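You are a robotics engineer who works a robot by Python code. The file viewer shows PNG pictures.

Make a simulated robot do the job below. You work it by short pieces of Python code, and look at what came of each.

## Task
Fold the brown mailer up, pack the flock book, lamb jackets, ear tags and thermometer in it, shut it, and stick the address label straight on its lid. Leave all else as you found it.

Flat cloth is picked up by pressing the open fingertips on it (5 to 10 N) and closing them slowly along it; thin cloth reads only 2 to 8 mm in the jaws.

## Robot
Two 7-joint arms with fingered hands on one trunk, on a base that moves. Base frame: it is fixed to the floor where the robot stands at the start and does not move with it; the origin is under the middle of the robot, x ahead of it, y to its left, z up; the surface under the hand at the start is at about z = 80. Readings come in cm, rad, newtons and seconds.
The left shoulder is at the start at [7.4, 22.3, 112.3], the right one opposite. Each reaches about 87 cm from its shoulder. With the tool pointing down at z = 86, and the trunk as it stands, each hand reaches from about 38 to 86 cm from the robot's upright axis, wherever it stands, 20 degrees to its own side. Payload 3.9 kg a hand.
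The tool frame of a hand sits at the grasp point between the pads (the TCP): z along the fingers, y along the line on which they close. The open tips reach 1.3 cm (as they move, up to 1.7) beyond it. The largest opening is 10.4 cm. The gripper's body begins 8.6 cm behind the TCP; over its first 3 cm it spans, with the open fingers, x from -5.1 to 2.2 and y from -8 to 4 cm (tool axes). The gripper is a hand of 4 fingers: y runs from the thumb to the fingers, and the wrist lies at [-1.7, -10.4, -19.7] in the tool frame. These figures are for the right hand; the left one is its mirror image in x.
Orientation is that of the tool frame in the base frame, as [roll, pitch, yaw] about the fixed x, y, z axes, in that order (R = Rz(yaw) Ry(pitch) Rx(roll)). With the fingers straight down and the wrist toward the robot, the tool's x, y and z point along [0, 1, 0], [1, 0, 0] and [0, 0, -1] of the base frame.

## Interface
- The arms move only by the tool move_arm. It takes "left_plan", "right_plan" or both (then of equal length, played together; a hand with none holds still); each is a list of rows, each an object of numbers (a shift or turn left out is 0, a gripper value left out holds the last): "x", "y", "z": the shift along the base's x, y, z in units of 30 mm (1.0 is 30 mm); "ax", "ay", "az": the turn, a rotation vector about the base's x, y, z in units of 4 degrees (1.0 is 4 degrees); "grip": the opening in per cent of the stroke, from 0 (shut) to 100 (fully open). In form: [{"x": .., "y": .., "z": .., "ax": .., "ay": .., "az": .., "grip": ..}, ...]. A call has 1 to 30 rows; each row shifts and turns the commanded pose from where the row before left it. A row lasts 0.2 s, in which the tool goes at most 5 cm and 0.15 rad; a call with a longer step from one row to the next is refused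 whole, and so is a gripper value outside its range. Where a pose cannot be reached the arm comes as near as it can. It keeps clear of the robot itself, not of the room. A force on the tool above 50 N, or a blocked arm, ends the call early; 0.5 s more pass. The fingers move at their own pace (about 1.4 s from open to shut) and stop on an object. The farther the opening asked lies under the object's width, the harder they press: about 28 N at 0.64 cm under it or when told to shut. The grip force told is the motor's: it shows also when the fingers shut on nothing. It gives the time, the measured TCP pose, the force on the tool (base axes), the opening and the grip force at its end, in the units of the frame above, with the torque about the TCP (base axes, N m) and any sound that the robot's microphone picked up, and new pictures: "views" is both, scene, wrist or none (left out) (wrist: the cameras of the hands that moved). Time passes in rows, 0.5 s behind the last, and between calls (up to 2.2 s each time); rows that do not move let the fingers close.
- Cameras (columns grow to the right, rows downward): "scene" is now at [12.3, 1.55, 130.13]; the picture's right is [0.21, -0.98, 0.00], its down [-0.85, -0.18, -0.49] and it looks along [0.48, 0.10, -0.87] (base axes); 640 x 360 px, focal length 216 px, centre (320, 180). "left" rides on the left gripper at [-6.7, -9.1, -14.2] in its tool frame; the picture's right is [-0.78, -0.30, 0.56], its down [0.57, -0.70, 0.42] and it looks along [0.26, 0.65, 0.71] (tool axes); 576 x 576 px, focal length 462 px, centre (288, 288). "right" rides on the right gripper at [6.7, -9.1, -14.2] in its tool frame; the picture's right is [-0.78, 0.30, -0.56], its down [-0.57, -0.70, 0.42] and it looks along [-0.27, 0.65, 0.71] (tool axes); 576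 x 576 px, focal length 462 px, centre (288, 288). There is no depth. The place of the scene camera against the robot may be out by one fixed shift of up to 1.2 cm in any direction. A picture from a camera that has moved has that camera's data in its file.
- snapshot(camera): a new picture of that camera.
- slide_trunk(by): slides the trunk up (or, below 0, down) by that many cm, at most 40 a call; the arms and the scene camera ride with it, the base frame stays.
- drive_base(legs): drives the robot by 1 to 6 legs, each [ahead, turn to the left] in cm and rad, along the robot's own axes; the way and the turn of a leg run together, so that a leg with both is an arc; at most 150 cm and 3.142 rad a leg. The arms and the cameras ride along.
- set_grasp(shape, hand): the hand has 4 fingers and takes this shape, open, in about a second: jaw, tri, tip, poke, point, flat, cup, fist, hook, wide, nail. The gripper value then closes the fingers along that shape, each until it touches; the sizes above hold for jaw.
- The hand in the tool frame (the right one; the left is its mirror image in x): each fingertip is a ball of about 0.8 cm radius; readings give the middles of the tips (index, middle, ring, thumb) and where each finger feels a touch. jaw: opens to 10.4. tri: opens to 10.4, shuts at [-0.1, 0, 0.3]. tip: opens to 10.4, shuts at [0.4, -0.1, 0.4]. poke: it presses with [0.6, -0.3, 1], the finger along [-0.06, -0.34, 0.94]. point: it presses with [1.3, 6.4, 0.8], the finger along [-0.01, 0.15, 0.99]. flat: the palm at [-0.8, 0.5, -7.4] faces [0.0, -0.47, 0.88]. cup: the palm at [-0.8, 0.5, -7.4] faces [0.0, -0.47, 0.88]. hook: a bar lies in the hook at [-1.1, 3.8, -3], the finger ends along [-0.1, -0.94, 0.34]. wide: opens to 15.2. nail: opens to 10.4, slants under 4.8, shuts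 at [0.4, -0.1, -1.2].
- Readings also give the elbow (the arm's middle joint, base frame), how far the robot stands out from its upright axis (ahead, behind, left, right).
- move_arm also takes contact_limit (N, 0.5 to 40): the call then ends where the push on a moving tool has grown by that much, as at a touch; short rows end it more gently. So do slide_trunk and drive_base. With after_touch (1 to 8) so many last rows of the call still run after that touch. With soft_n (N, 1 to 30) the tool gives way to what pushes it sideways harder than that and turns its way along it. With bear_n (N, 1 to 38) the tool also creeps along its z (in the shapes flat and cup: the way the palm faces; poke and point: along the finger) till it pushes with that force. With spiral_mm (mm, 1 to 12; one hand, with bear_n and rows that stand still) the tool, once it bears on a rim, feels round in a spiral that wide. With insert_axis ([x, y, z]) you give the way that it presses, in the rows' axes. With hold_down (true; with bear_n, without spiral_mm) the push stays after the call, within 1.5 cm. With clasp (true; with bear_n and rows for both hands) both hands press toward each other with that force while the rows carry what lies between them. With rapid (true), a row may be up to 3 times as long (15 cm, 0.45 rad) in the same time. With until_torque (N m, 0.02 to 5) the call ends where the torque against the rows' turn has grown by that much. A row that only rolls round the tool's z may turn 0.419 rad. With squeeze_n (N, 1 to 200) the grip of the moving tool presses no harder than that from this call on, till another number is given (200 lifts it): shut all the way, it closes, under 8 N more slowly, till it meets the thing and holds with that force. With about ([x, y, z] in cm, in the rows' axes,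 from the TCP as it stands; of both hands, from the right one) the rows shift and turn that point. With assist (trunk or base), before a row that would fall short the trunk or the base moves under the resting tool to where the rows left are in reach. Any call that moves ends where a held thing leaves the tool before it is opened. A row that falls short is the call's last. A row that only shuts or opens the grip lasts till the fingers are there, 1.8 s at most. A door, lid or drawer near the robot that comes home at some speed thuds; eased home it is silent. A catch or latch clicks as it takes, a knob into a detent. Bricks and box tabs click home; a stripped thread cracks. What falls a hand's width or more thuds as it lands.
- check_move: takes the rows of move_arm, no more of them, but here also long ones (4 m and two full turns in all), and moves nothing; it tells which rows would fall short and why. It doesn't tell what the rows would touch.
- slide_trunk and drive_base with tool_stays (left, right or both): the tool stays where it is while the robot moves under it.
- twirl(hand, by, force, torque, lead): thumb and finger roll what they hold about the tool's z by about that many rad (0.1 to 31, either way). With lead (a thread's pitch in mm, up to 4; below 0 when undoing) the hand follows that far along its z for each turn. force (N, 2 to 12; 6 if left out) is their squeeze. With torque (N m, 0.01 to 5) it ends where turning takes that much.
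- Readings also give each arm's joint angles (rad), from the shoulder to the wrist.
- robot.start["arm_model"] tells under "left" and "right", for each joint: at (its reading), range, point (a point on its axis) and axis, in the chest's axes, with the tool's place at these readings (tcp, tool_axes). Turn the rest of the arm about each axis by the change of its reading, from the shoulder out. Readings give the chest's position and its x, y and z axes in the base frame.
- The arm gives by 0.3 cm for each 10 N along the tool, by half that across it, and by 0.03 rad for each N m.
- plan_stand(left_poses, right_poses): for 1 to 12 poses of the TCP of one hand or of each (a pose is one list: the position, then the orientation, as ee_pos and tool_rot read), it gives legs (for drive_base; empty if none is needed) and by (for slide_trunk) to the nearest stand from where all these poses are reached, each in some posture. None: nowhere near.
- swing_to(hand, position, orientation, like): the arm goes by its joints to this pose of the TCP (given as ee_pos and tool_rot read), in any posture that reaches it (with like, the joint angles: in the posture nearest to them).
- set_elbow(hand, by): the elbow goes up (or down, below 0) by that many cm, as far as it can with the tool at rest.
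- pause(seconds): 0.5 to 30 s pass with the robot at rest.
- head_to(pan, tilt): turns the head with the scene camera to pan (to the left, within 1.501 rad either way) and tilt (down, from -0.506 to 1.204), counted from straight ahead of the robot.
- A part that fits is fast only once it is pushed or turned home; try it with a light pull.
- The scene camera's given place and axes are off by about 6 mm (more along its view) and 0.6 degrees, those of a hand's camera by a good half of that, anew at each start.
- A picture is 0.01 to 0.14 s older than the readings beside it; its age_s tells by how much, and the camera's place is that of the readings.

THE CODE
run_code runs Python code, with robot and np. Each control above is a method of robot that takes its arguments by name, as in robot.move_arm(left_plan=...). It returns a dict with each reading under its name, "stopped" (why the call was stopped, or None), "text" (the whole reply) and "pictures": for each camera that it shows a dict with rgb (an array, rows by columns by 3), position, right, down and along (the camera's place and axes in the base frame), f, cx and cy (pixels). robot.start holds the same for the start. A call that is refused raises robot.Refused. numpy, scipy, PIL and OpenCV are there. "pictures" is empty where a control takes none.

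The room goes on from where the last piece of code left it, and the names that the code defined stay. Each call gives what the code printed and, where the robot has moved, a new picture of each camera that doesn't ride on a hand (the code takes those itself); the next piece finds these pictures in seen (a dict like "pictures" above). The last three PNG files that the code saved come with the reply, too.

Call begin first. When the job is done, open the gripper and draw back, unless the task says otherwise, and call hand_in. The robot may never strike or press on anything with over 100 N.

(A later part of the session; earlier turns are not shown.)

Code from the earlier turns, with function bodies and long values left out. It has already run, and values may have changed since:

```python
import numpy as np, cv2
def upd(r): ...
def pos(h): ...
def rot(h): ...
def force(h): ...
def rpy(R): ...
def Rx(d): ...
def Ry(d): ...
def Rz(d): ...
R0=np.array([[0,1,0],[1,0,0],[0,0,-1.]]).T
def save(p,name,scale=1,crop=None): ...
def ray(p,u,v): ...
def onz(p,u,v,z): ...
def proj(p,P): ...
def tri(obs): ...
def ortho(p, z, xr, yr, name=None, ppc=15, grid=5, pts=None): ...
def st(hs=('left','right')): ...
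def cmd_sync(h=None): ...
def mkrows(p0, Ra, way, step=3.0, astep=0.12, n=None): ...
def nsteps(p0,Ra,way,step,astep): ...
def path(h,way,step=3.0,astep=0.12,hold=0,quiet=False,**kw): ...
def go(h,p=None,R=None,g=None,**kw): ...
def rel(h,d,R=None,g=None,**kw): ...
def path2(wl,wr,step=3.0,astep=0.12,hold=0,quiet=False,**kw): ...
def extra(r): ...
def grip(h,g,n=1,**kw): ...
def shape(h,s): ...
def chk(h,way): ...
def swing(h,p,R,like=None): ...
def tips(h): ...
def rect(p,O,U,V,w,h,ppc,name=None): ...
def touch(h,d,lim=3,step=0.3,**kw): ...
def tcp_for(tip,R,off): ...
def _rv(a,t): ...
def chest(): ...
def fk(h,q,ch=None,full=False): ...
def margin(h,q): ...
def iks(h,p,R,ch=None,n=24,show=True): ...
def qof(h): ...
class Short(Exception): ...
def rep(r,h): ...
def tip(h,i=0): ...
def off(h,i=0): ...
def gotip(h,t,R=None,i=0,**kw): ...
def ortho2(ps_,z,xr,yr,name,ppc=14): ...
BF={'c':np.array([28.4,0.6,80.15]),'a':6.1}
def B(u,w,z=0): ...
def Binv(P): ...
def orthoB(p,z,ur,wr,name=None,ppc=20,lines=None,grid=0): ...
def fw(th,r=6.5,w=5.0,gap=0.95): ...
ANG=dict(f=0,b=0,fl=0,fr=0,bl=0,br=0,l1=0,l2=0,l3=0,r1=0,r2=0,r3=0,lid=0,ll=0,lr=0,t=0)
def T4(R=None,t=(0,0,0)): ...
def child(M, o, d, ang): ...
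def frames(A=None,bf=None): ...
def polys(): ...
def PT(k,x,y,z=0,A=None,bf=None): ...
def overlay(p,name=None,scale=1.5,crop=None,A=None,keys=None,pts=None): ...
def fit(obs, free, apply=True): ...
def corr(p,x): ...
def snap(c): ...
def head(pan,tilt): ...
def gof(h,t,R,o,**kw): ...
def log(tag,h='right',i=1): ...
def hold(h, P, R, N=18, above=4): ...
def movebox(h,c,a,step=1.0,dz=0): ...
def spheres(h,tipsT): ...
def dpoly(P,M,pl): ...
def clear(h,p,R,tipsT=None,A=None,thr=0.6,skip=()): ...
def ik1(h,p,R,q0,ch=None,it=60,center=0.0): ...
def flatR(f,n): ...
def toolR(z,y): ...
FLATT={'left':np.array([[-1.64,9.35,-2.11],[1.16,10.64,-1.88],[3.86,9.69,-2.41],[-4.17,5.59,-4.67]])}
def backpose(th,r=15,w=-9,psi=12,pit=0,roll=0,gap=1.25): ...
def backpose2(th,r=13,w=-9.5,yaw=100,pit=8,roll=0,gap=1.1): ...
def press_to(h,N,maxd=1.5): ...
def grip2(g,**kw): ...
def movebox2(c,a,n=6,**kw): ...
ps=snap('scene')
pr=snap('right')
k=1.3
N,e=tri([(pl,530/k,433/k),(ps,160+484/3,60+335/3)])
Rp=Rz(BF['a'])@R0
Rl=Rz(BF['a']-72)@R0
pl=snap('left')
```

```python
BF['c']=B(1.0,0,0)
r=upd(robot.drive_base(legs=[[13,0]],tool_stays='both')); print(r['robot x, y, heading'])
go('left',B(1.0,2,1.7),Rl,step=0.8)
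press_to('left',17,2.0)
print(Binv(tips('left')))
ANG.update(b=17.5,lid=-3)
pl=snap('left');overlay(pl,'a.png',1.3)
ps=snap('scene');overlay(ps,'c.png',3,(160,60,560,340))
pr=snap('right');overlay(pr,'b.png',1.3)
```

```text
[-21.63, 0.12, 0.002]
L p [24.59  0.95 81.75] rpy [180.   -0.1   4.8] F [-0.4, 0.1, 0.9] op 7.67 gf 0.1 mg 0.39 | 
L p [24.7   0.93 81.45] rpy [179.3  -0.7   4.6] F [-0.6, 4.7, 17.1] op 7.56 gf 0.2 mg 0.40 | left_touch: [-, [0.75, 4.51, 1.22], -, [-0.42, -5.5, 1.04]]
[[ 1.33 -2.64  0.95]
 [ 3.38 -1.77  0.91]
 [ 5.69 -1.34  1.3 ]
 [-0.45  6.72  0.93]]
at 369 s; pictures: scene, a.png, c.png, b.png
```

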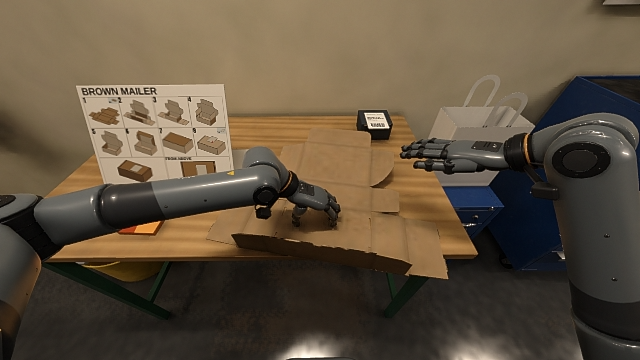

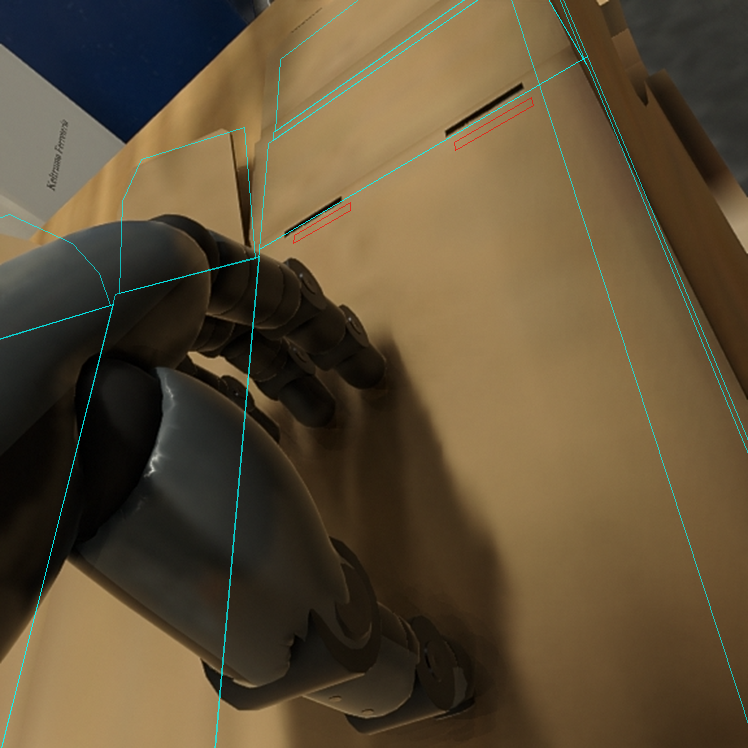

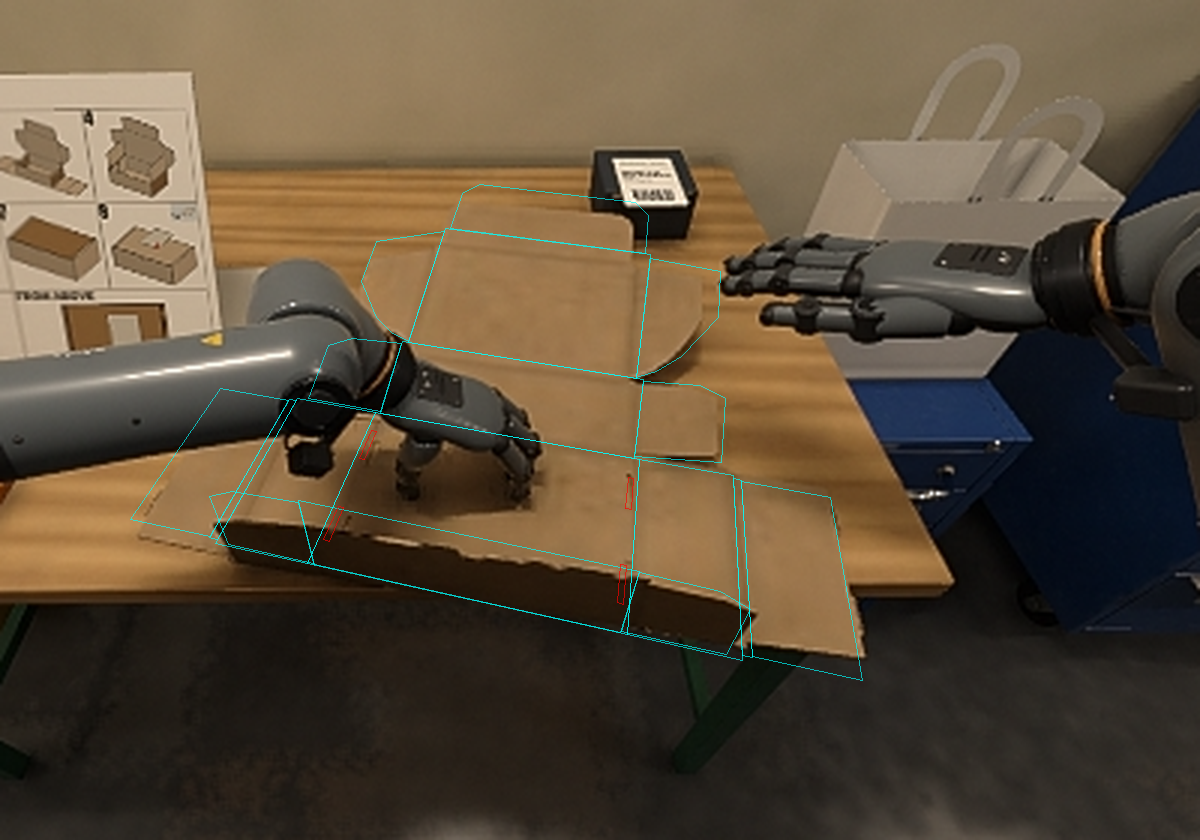

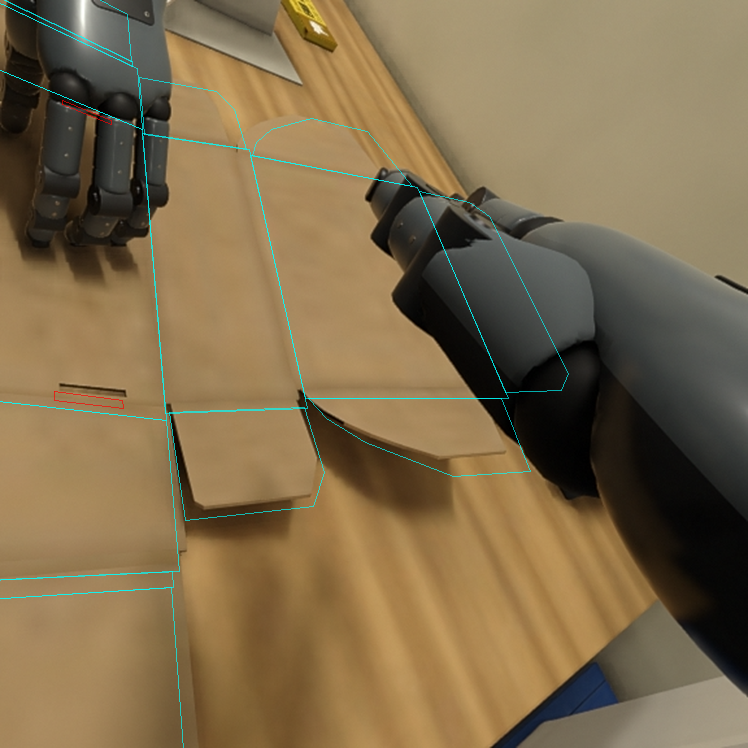

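```python
k=1.3
fit([(pl,285/k,235/k,'base',6.1,-12.5),(pl,446/k,135/k,'base',-2.7,-12.5),(pl,522/k,86/k,'base',-6.1,-12.5),(pr,125/k,393/k,'base',6.1,-12.5),(pr,60/k,385/k,'base',2.7,-12.5),(ps,160+139/3,60+536/3,'l3',7.7,8),(ps,160+865/3,60+657/3,'r3',7.7,-8),(ps,160+832/3,60+503/3,'r3',7.7,8)],['cx','cy','a'])
ANG.update(b=13.5,lid=-3,f=88,lr=24,br=20)
def backpose3(th,r=27.5,w=-8,yaw=75,pit=10,gap=1.1,i=0,lid=0):
    M=frames({'b':th,'lid':lid})['lid']
    R=Rz(yaw)@Ry(pit)@Ry(-28)@R0
    t=(M@np.array([r-8.4,w,-gap,1]))[:3]
    return tcp_for(t,R,FLATT['right'][i]),R
q=qof('right')
PLAN=[(13,dict(w=-24,r=24.5,yaw=62,pit=12,gap=-6,lid=-3)),(13,dict(w=-21.5,r=24.5,yaw=62,pit=12,gap=3.3,lid=-3)),(13,dict(w=-8.5,r=24.5,yaw=66,pit=10,gap=3.3,lid=-3)),(25,dict(r=24.5,yaw=70,pit=3,gap=1.5)),(40,dict(r=25.5,yaw=75,pit=0)),(55,dict(r=26,yaw=80,pit=0)),(70,dict(r=26,yaw=84,pit=0)),(85,dict(r=26,yaw=84,pit=5)),(110,dict(r=27,yaw=84,pit=10)),(135,dict(r=28,yaw=80,pit=15))]
for th,kw in PLAN:
    P,R=backpose3(th,**kw);q,e=ik1('right',P,R,q,center=0.3)
    print(th,q,'e %.3f m %.2f'%(e,margin('right',q)),fk('right',q,None,True)[2][5],P+R@FLATT['right'][2],clear('right',P,R,FLATT['right'],{'b':th,'lid':kw.get('lid',0)}))
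```

```text
{'cx': np.float64(22.6), 'cy': np.float64(-1.1), 'a': np.float64(-9.5)} res [ 5.   5.8  3.2  5.1  2.2  6.3  0.7  8.  -1.8 10.2 -5.6  3.7  1.6  2.6 -2.2 -6.1]
13 [ 0.9   0.79 -0.14  0.73  1.59 -1.47 -1.29] e 0.000 m 0.53 [ 41.4  -52.53 102.15] [ 54.64 -32.27  91.13] 
13 [ 1.1   0.63 -0.21  0.21  1.58 -1.36 -1.61] e 0.065 m 0.18 [ 41.9  -49.23  93.46] [ 56.64 -30.07  81.97] 
13 [ 0.99  0.5  -0.28  0.54  1.58 -1.24 -1.4 ] e 0.044 m 0.50 [ 45.82 -37.78  92.42] [ 58.93 -16.91  81.98] idxP/lid:-1.1 idxP/lr:-1.0 idxP/t:-0.5 idxD/lid:0.2 idxD/t:0.2 idxK/lr:0.3 thT/lr:0.4 thT/lid:0.4
25 [ 1.01  0.54 -0.19  0.59  1.64 -1.36 -1.4 ] e 0.000 m 0.56 [ 46.59 -39.06  96.68] [ 57.37 -15.81  89.56] idxD/t:-1.1 idxD/lid:-0.9 thT/lr:-0.5 thT/lid:-0.5 idxP/lid:-0.2 idxP/t:-0.1 thD/lr:-0.0 idxP/lr:0.1 midP/t:0.2 idxK/lr:0.3 idxT/lid:0.5 idxT/t:0.5
40 [ 0.95  0.63 -0.21  0.84  1.76 -1.44 -1.27] e 0.000 m 0.57 [ 46.13 -39.37 101.89] [ 54.93 -14.94  96.12] idxD/t:-1.1 idxP/t:-0.2 thT/lr:-0.1 idxT/t:0.1 thT/lid:0.2 thD/lr:0.3 idxT/lid:0.4 idxD/lid:0.6
55 [ 0.88  0.76 -0.25  1.12  1.9  -1.47 -1.13] e 0.000 m 0.54 [ 44.02 -38.84 107.01] [ 50.66 -13.74 101.24] idxD/t:-0.9 idxP/t:-0.4 idxT/t:0.1 thT/lid:0.4 thT/lr:0.4
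70 [ 0.76  0.88 -0.23  1.41  2.01 -1.46 -1.01] e 0.000 m 0.55 [ 40.02 -37.89 110.4 ] [ 44.89 -12.39 104.63] idxD/t:-0.4 idxP/t:-0.2 idxT/t:0.1
85 [ 0.62  1.04 -0.16  1.75  2.05 -1.39 -0.83] e 0.000 m 0.61 [ 33.61 -36.18 114.37] [ 38.42 -11.28 106.36] idxD/t:-0.0 idxT/t:0.1 idxP/t:0.2
110 [ 0.27  1.22  0.1   2.22  2.12 -1.29 -0.65] e 0.000 m 0.30 [ 22.29 -33.46 116.46] [ 27.02  -9.34 106.29] idxT/t:0.1 thT/t:0.3
135 [-1.15  1.72  1.25  2.51  2.49 -0.8  -0.9 ] e 0.036 m 0.00 [ 11.34 -31.1  113.31] [ 16.31  -7.91 101.1 ] idxT/t:0.1 thT/t:0.2
at 369 s; pictures: none, as the robot has not moved
```

```python
r=upd(robot.slide_trunk(by=-5,tool_stays='both')); r=upd(robot.pause(seconds=0.5)); rep(r,'left'); print(r['chest position'])
press_to('left',15,1.0)
P,R=backpose3(13,w=-24,r=24.5,yaw=58,pit=12,gap=-8,lid=-3); go('right',P,R)
P,R=backpose3(13,w=-22,r=24.5,yaw=58,pit=10,gap=3.6,lid=-3); go('right',P,R,step=1.0,contact_limit=3)
print(tips('right'))
P,R=backpose3(13,w=-9,r=24.5,yaw=62,pit=7,gap=3.6,lid=-3); go('right',P,R,step=1.0,contact_limit=3)
print(tips('right'))
overlay(snap('scene'),'c.png',3,(160,60,560,340))
overlay(snap('right'),'b.png',1.3)
```

```text
L p [24.73  0.9  81.55] rpy [179.7  -0.4   4.8] F [-0.9, 2.7, 18.8] op 7.28 gf 2.3 mg 0.36 | left_touch: [[-1.43, 4.38, 1.23], [0.75, 4.42, 1.29], -, [-0.53, -4.91, 1.19]]
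[-21.71, 0.01, 106.99]
L p [24.73  0.9  81.55] rpy [179.7  -0.4   4.8] F [-0.9, 2.7, 18.8] op 7.28 gf 2.3 mg 0.36 | left_touch: [[-1.43, 4.38, 1.23], [0.75, 4.42, 1.29], -, [-0.53, -4.91, 1.19]]
R p [ 46.5  -37.88  88.03] rpy [164.2   0.  147.8] F [0.0, -0.4, -0.2] op 9.6 gf 0.1 mg 0.44 | left_touch: [[-1.57, 4.96, 1.18], [0.92, 4.57, 1.27], -, [-0.34, -5.16, 1.18]]
R p [ 48.68 -36.02  76.42] rpy [162.    0.1 148. ] F [-0.7, -0.9, 0.2] op 9.6 gf 0.0 mg 0.61 | left_touch: [[-1.58, 4.94, 1.23], [0.89, 4.62, 1.17], -, [-0.29, -5.14, 1.2]]
[[ 51.72 -28.08  81.57]
 [ 54.67 -28.5   81.51]
 [ 56.41 -31.    81.66]
 [ 47.38 -30.53  82.59]]
R p [ 51.33 -23.18  75.98] rpy [158.8  -0.2 152. ] F [-0.6, 0.0, 0.7] op 9.6 gf 0.1 mg 0.70 | left_touch: [[-1.61, 5.01, 1.2], [0.94, 4.62, 1.13], -, [-0.34, -5.13, 1.25]]
[[ 53.69 -15.32  81.59]
 [ 56.67 -15.53  81.58]
 [ 58.57 -17.92  81.66]
 [ 49.52 -18.12  82.37]]
at 385 s; pictures: scene, c.png, b.png
```

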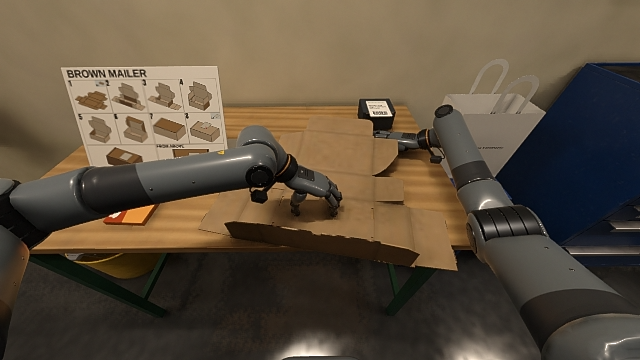

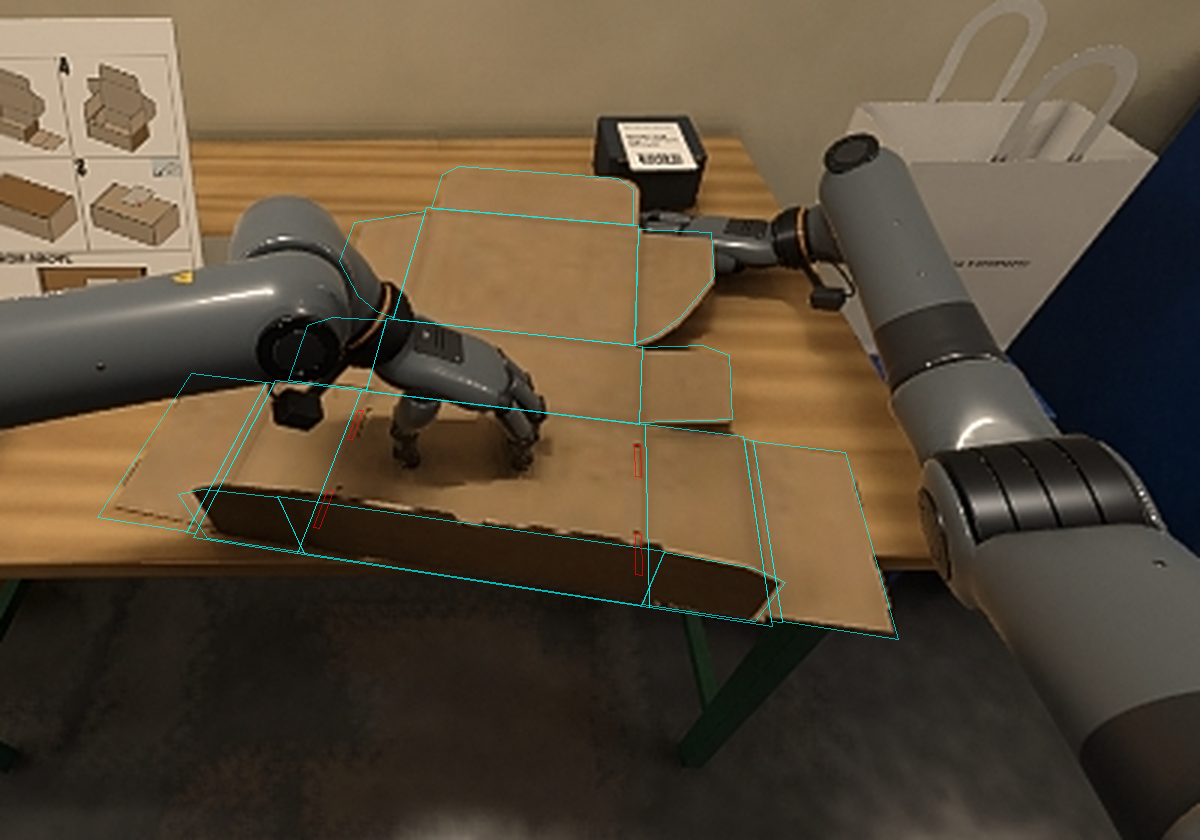

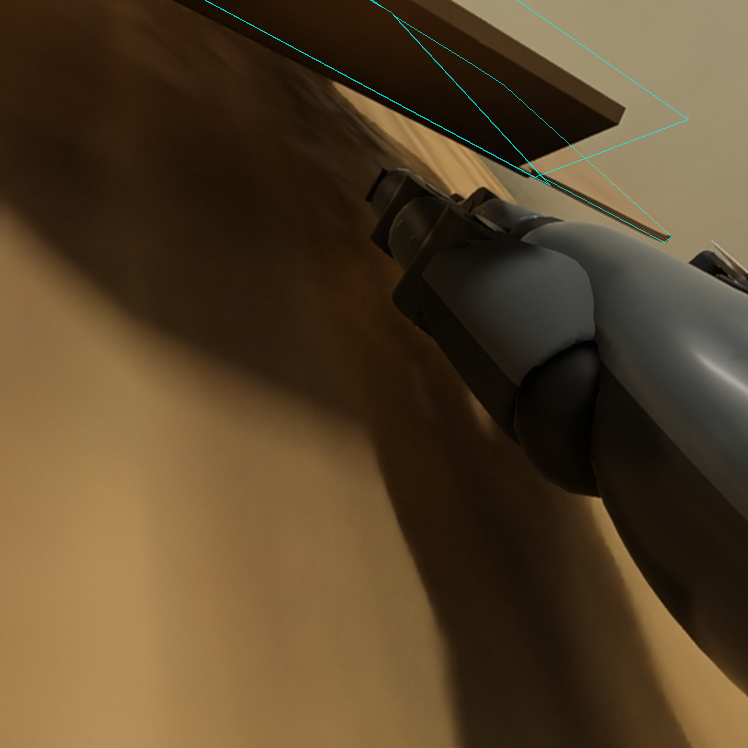

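```python
for th,kw in [(18,dict(r=24.8,w=-8.5,yaw=66,pit=0,gap=2.0,lid=-1)),(28,dict(r=25.3,w=-8.3,yaw=72,pit=-3,gap=1.8)),(40,dict(r=26,yaw=78,pit=-3,gap=1.8))]:
    P,R=backpose3(th,**kw); go('right',P,R,step=1.0,astep=0.05,hold=3,quiet=True); log(th,i=0)
ANG.update(b=38,lid=2)
overlay(snap('scene'),'a.png',3,(160,40,560,320))
for th,kw in [(52,dict(r=26,yaw=82,pit=0,gap=1.6)),(65,dict(r=26,yaw=86,pit=0,gap=1.3)),(80,dict(r=26,yaw=88,pit=3))]:
    P,R=backpose3(th,**kw); go('right',P,R,step=1.0,astep=0.05,hold=3,quiet=True); log(th,i=0)
ANG.update(b=76,lid=5)
overlay(snap('scene'),'c.png',3,(160,20,560,320))
overlay(snap('right'),'b.png',1.3)
```

```text
18 [32.76 -8.55  6.06] [0.12, -0.12, -0.15] [-0.87, -0.96, 16.24] [] None []
28 [31.58 -8.35 10.63] [0.13, 0.13, -0.51] [-0.5, -0.51, 16.7] [0, 0, 0, 1] None []
40 [29.56 -7.86 15.57] [0.65, -0.13, -1.01] [-0.55, -0.51, 17.01] [0, 0, 0, 1] None []
52 [25.68 -8.24 19.89] [0.86, -0.51, -0.47] [-0.83, -0.9, 16.78] [1, 0, 0, 0] None []
65 [20.74 -8.04 23.07] [0.86, -0.22, -0.25] [-0.32, -1.09, 16.89] [1, 0, 0, 0] None []
80 [14.02 -8.08 26.08] [0.69, 0.02, -0.06] [-0.4, -1.0, 16.68] [1, 0, 0, 0] None []
at 397 s; pictures: scene, a.png, c.png, b.png
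```

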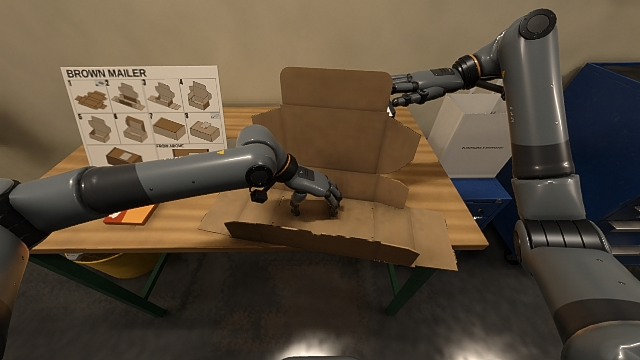

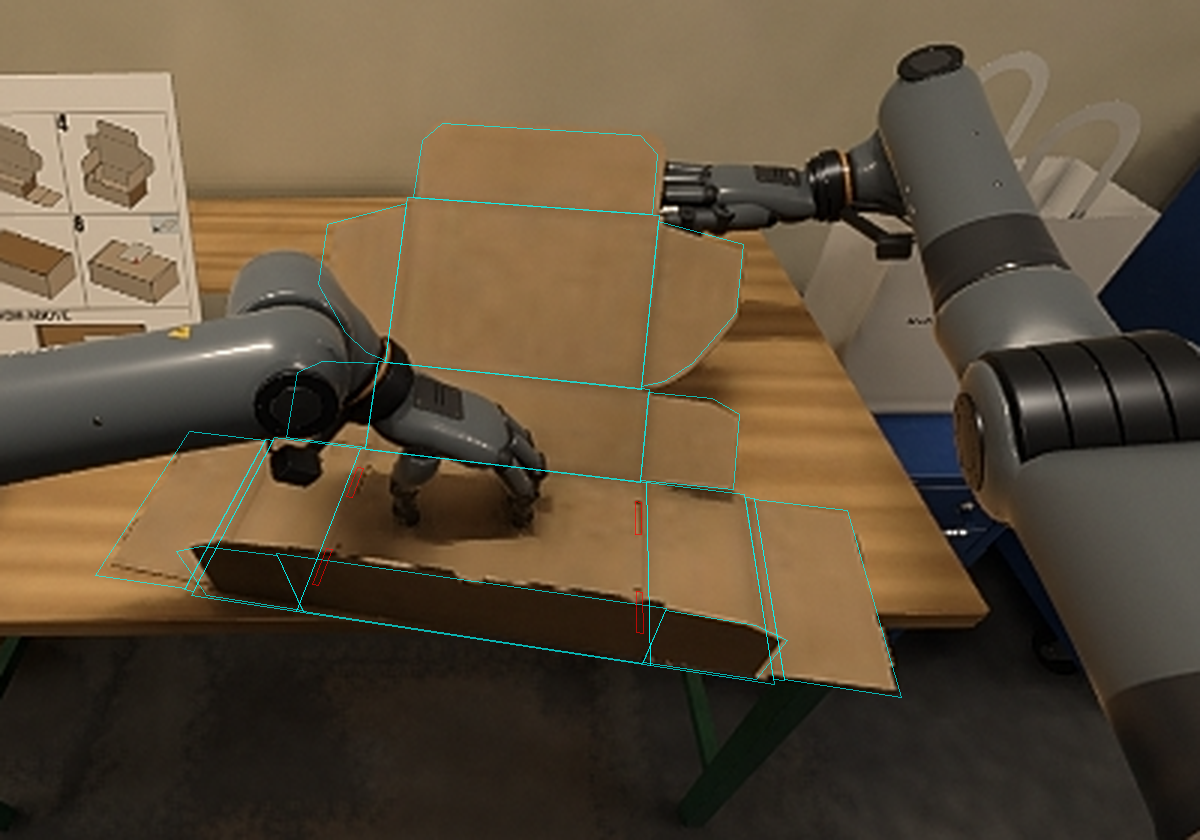

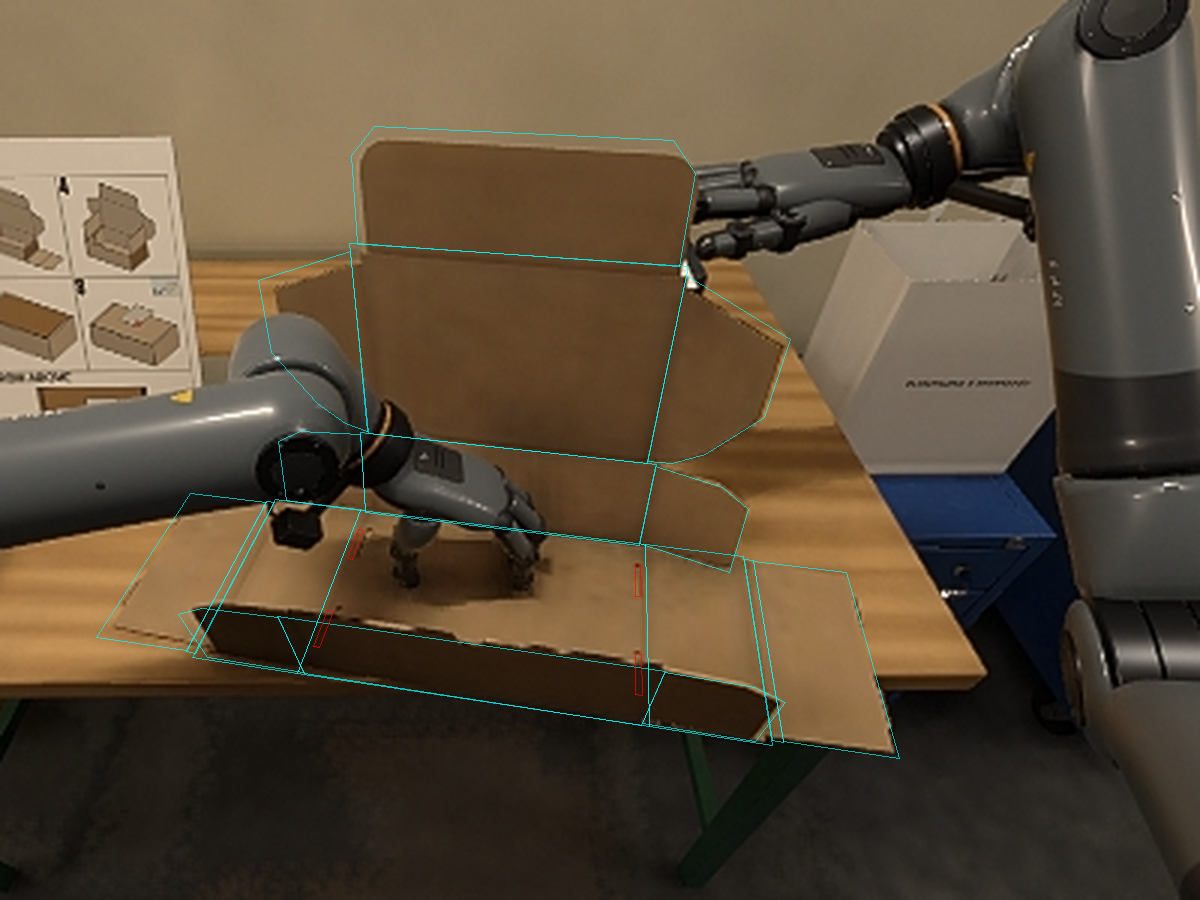

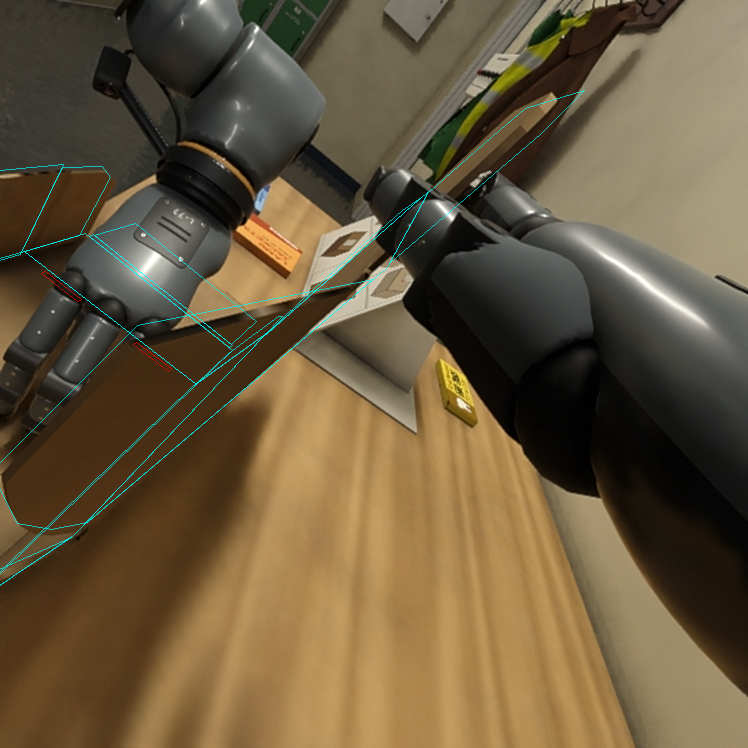

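```python
P,R=backpose3(56,r=26,yaw=84,pit=0,gap=1.5); go('right',P,R,step=1.0,astep=0.05,hold=3,quiet=True); log(56,i=0)
ANG.update(b=55,lid=0)
rel('left',[0,0,2.5],step=0.8); grip('left',40)
rel('left',[0,0,9],step=1.5)
Rl=Rz(BF['a']-50)@R0
go('left',B(1,26,12),Rl)
r=upd(robot.drive_base(legs=[[-4,0]],tool_stays='both')); print(r['robot x, y, heading'])
go('left',B(1.5,26,3.5),Rl)
for b in (90,110,125,140): print(b,clear('left',B(1.5,26,1.2),Rl,A={'b':b},thr=1.5,skip=('l3','l2','l1')))
overlay(snap('scene'),'c.png',3,(160,20,560,320))
overlay(snap('left'),'b.png',1.3)
```

```text
56 [24.24 -8.09 21.15] [0.7, -0.13, -0.66] [-0.48, -1.03, 16.7] [1, 0, 0, 0] None []
L p [24.64  0.9  83.17] rpy [-179.9   -0.1    4.8] F [0.2, -0.4, 0.1] op 7.6 gf 0.1 mg 0.34 | right_touch: [[2.15, 6.74, -5.79], -, -, [3.72, 6.08, -4.32]]
L p [24.66  0.89 83.16] rpy [-180.    -0.1    4.8] F [0.8, 0.1, -1.0] op 4.23 gf 0.0 mg 0.34 | right_touch: [[2.05, 5.7, -5.8], -, -, -]
L p [24.91  0.93 91.93] rpy [180.   -0.1   4.9] F [-0.4, 0.0, -0.1] op 4.28 gf 0.1 mg 0.33 | right_touch: [[2.28, 7.11, -6.09], -, -, -]
L p [27.56 24.5  92.39] rpy [-179.9    0.2   30.7] F [0.2, -0.2, -0.5] op 4.28 gf 0.0 mg 0.32 | right_touch: [[2.21, 7.01, -5.98], -, -, -]
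[-24.99, 0.06, -0.002]
L p [28.2  24.36 83.62] rpy [-179.9   -0.1   30.5] F [-0.8, 0.1, 0.6] op 4.28 gf 0.1 mg 0.46 | right_touch: [[2.15, 7.18, -6.01], -, -, -]
90 idxT/table:0.1 thT/table:0.1 midT/table:0.2 ringT/table:0.4
110 idxT/table:0.1 thT/table:0.1 midT/table:0.2 ringT/table:0.4 midP/bl:1.4
125 idxT/table:0.1 thT/table:0.1 idxP/bl:0.2 midT/table:0.2 ringT/table:0.4 midP/bl:1.3
140 idxT/table:0.1 thT/table:0.1 idxP/bl:0.2 midT/table:0.2 ringT/table:0.4 idxD/bl:0.6
at 409 s; pictures: scene, c.png, b.png
```

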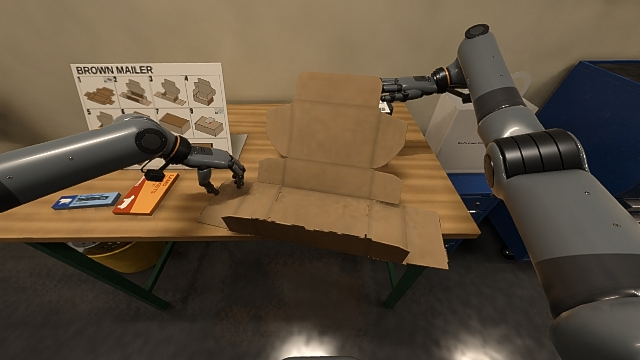

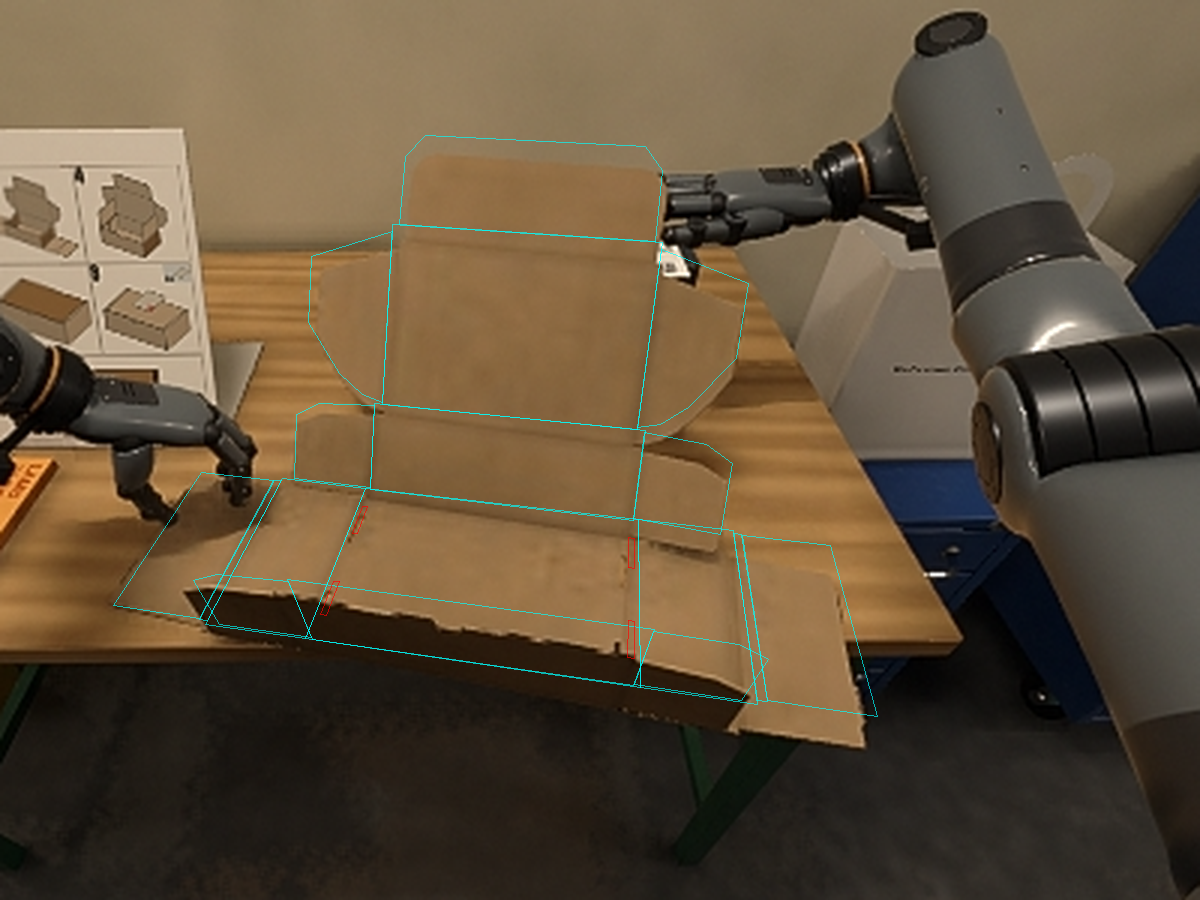

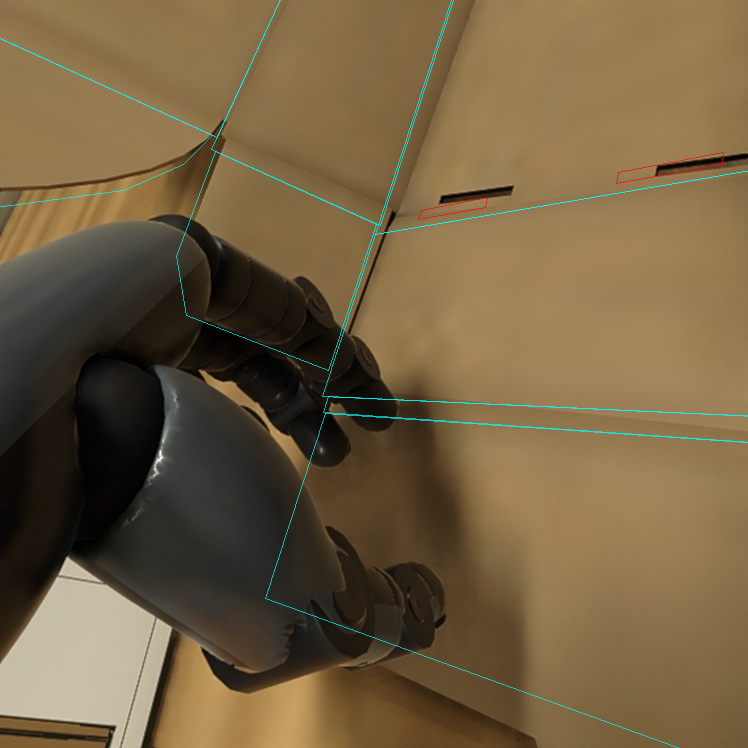

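```python
pl=snap('left');ps=snap('scene');k=1.3
fit([(pl,441/k,200/k,'base',6.1,12.5),(pl,513/k,190/k,'base',2.7,12.5),(pl,657/k,171/k,'base',-2.7,12.5),(ps,160+863/3,20+748/3,'r3',7.7,-8),(ps,160+836/3,20+573/3,'r3',7.7,8)],['cx','cy','a'])
go('left',B(1.0,26,2.2),Rl,step=1.0)
touch('left',[0,0,-2],4); press_to('left',20,2.0)
print(Binv(tips('left')))
for th,kw in [(65,dict(r=26.5,yaw=82,pit=0,gap=1.3)),(80,dict(r=26.5,yaw=84,pit=3))]:
    P,R=backpose3(th,**kw); go('right',P,R,step=1.0,astep=0.05,hold=3,quiet=True); log(th,i=0)
for th,kw in [(95,dict(r=26.5,yaw=85,pit=6)),(110,dict(r=27,yaw=86,pit=8))]:
    P,R=backpose3(th,**kw); go('right',P,R,step=1.0,astep=0.05,hold=3,quiet=True); log(th,i=0)
ANG.update(b=106,lid=5)
overlay(snap('scene'),'c.png',3,(160,20,560,340))
overlay(snap('right'),'b.png',1.3)
overlay(snap('left'),'a.png',1.3)
st()
```

```text
{'cx': np.float64(21.0), 'cy': np.float64(-1.0), 'a': np.float64(-11.3)} res [ 2.7  3.   1.   1.9 -2.6 -0.9  7.5  1.2  2.  -1.1]
L p [27.18 24.17 82.5 ] rpy [-179.9   -0.1   30.5] F [0.0, 0.2, -0.4] op 4.28 gf 0.1 mg 0.42 | right_touch: [[2.12, 6.77, -5.68], -, -, -]
L p [27.07 24.31 81.58] rpy [180.   -0.1  30.5] F [-0.7, -0.3, 1.4] op 4.16 gf 0.1 mg 0.42 | left_touch: [[-1.33, 3.09, 1.45], -, -, -] ; stopped in row 6 (left hand): the force on the tool changed by as much as was asked; the commanded pose now lies on the row's line, as far along as the tool got
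L p [27.22 24.02 81.52] rpy [179.6  -0.5  30.7] F [2.3, -1.5, 19.7] op 3.85 gf 0.2 mg 0.43 | left_touch: [[-1.29, 2.69, 1.22], -, -, [-0.59, -2.48, 1.18]]
[[ 2.26 23.18  1.03]
 [ 3.92 24.36  1.11]
 [ 5.5  25.69  1.33]
 [-0.23 27.31  1.16]]
65 [20.69 -7.95 23.65] [0.58, 0.13, 0.25] [1.8, -1.83, 19.05] [1, 0, 0, 0] None []
80 [14.01 -7.78 26.31] [0.87, -0.4, 0.0] [1.69, -1.84, 18.82] [1, 0, 0, 0] None []
95 [ 7.43 -8.21 26.75] [0.59, 0.43, -0.01] [1.84, -2.91, 19.01] [1, 0, 0, 0] None []
110 [-0.16 -7.77 26.2 ] [0.7, -0.05, 0.08] [1.96, -2.36, 19.2] [1, 0, 0, 0] None []
left p [27.21 24.04 81.52] rpy [179.6  -0.4  30.7] F [1.4, -2.1, 18.8] open 3.86 gf 0.5 q [ 0.71  1.52 -0.84  2.09  1.76 -0.79 -0.42] elb [ -7.26  49.65 108.19]
right p [ 20.34 -16.76 100.86] rpy [160.5  -0.4 176. ] F [1.4, -0.1, -0.9] open 0.01 gf 0.1 q [ 0.47  0.79  0.2   2.15  1.9  -1.68 -0.46] elb [ -2.63 -41.79  91.78]
t 424.2 stopped None
at 424 s; pictures: scene, c.png, b.png, a.png
```

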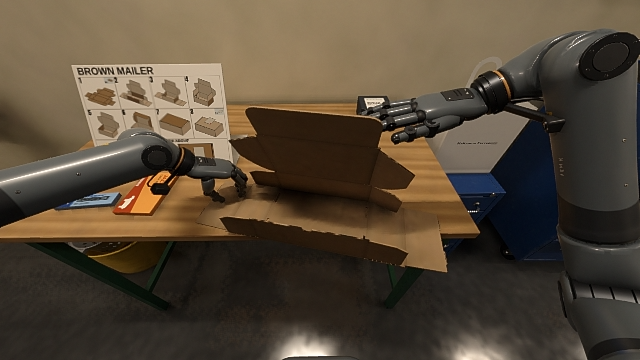

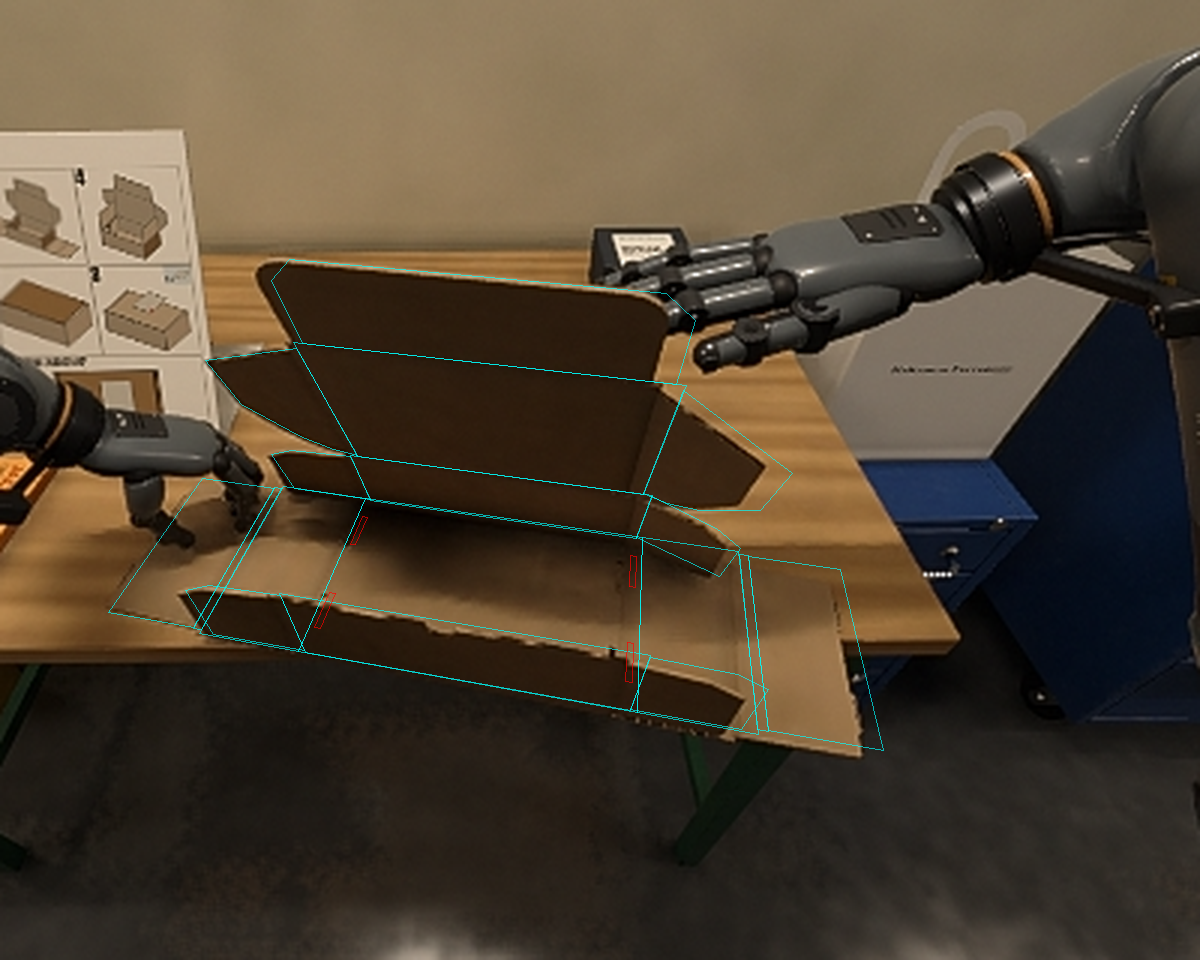

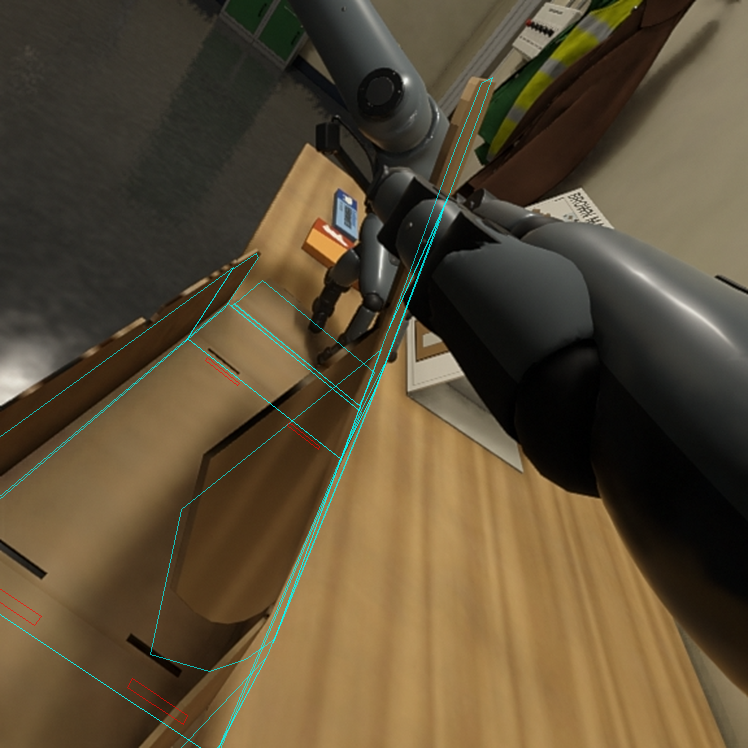

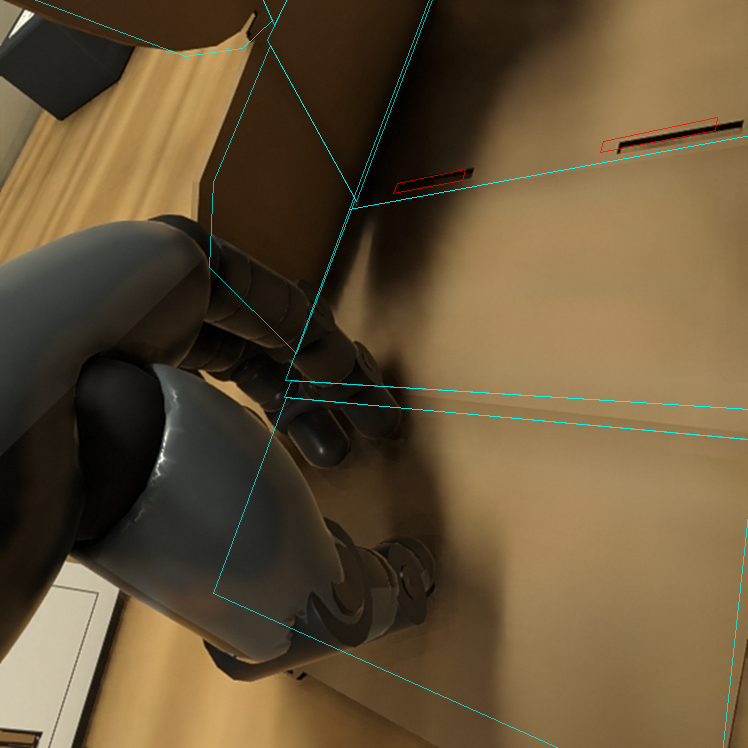

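```python
BF['c']=B(-0.4,0.6,0)
q=qof('right')
PLAN=[(120,dict(r=26.5,yaw=92,pit=8)),(130,dict(r=26,yaw=98,pit=10)),(139,dict(r=26,yaw=102,pit=12))]
for th,kw in PLAN:
    P,R=backpose3(th,**kw);q,e=ik1('right',P,R,q,center=0.3)
    print(th,q,'e %.3f m %.2f'%(e,margin('right',q)),clear('right',P,R,FLATT['right'],{'b':th,'lid':0}))
for th,kw in PLAN:
    P,R=backpose3(th,**kw); go('right',P,R,step=1.0,astep=0.05,hold=3,quiet=True); log(th,i=0)
ANG.update(b=135,lid=5)
overlay(snap('scene'),'c.png',3,(160,20,560,340))
overlay(snap('left'),'a.png',1.3)
overlay(snap('right'),'b.png',1.3)
```

```text
120 [ 0.36  1.13  0.09  2.21  2.17 -1.41 -0.66] e 0.000 m 0.30 idxT/t:0.1 thT/t:0.6
130 [ 0.33  1.2   0.04  2.27  2.22 -1.38 -0.76] e 0.000 m 0.25 idxT/t:0.1
139 [ 0.28  1.25  0.    2.33  2.23 -1.35 -0.82] e 0.000 m 0.18 idxT/t:0.1
120 [-3.82 -8.33 23.96] [0.14, -0.2, 0.48] [1.53, -2.81, 18.49] [1, 0, 0, 0] None []
130 [-7.24 -7.62 20.86] [0.24, -0.58, 0.78] [1.72, -2.23, 18.97] [1, 0, 0, 0] None []
139 [-10.77  -7.87  18.41] [0.68, -0.09, 0.48] [1.39, -2.41, 18.97] [1, 0, 0, 0] None []
at 429 s; pictures: scene, c.png, a.png, b.png
```

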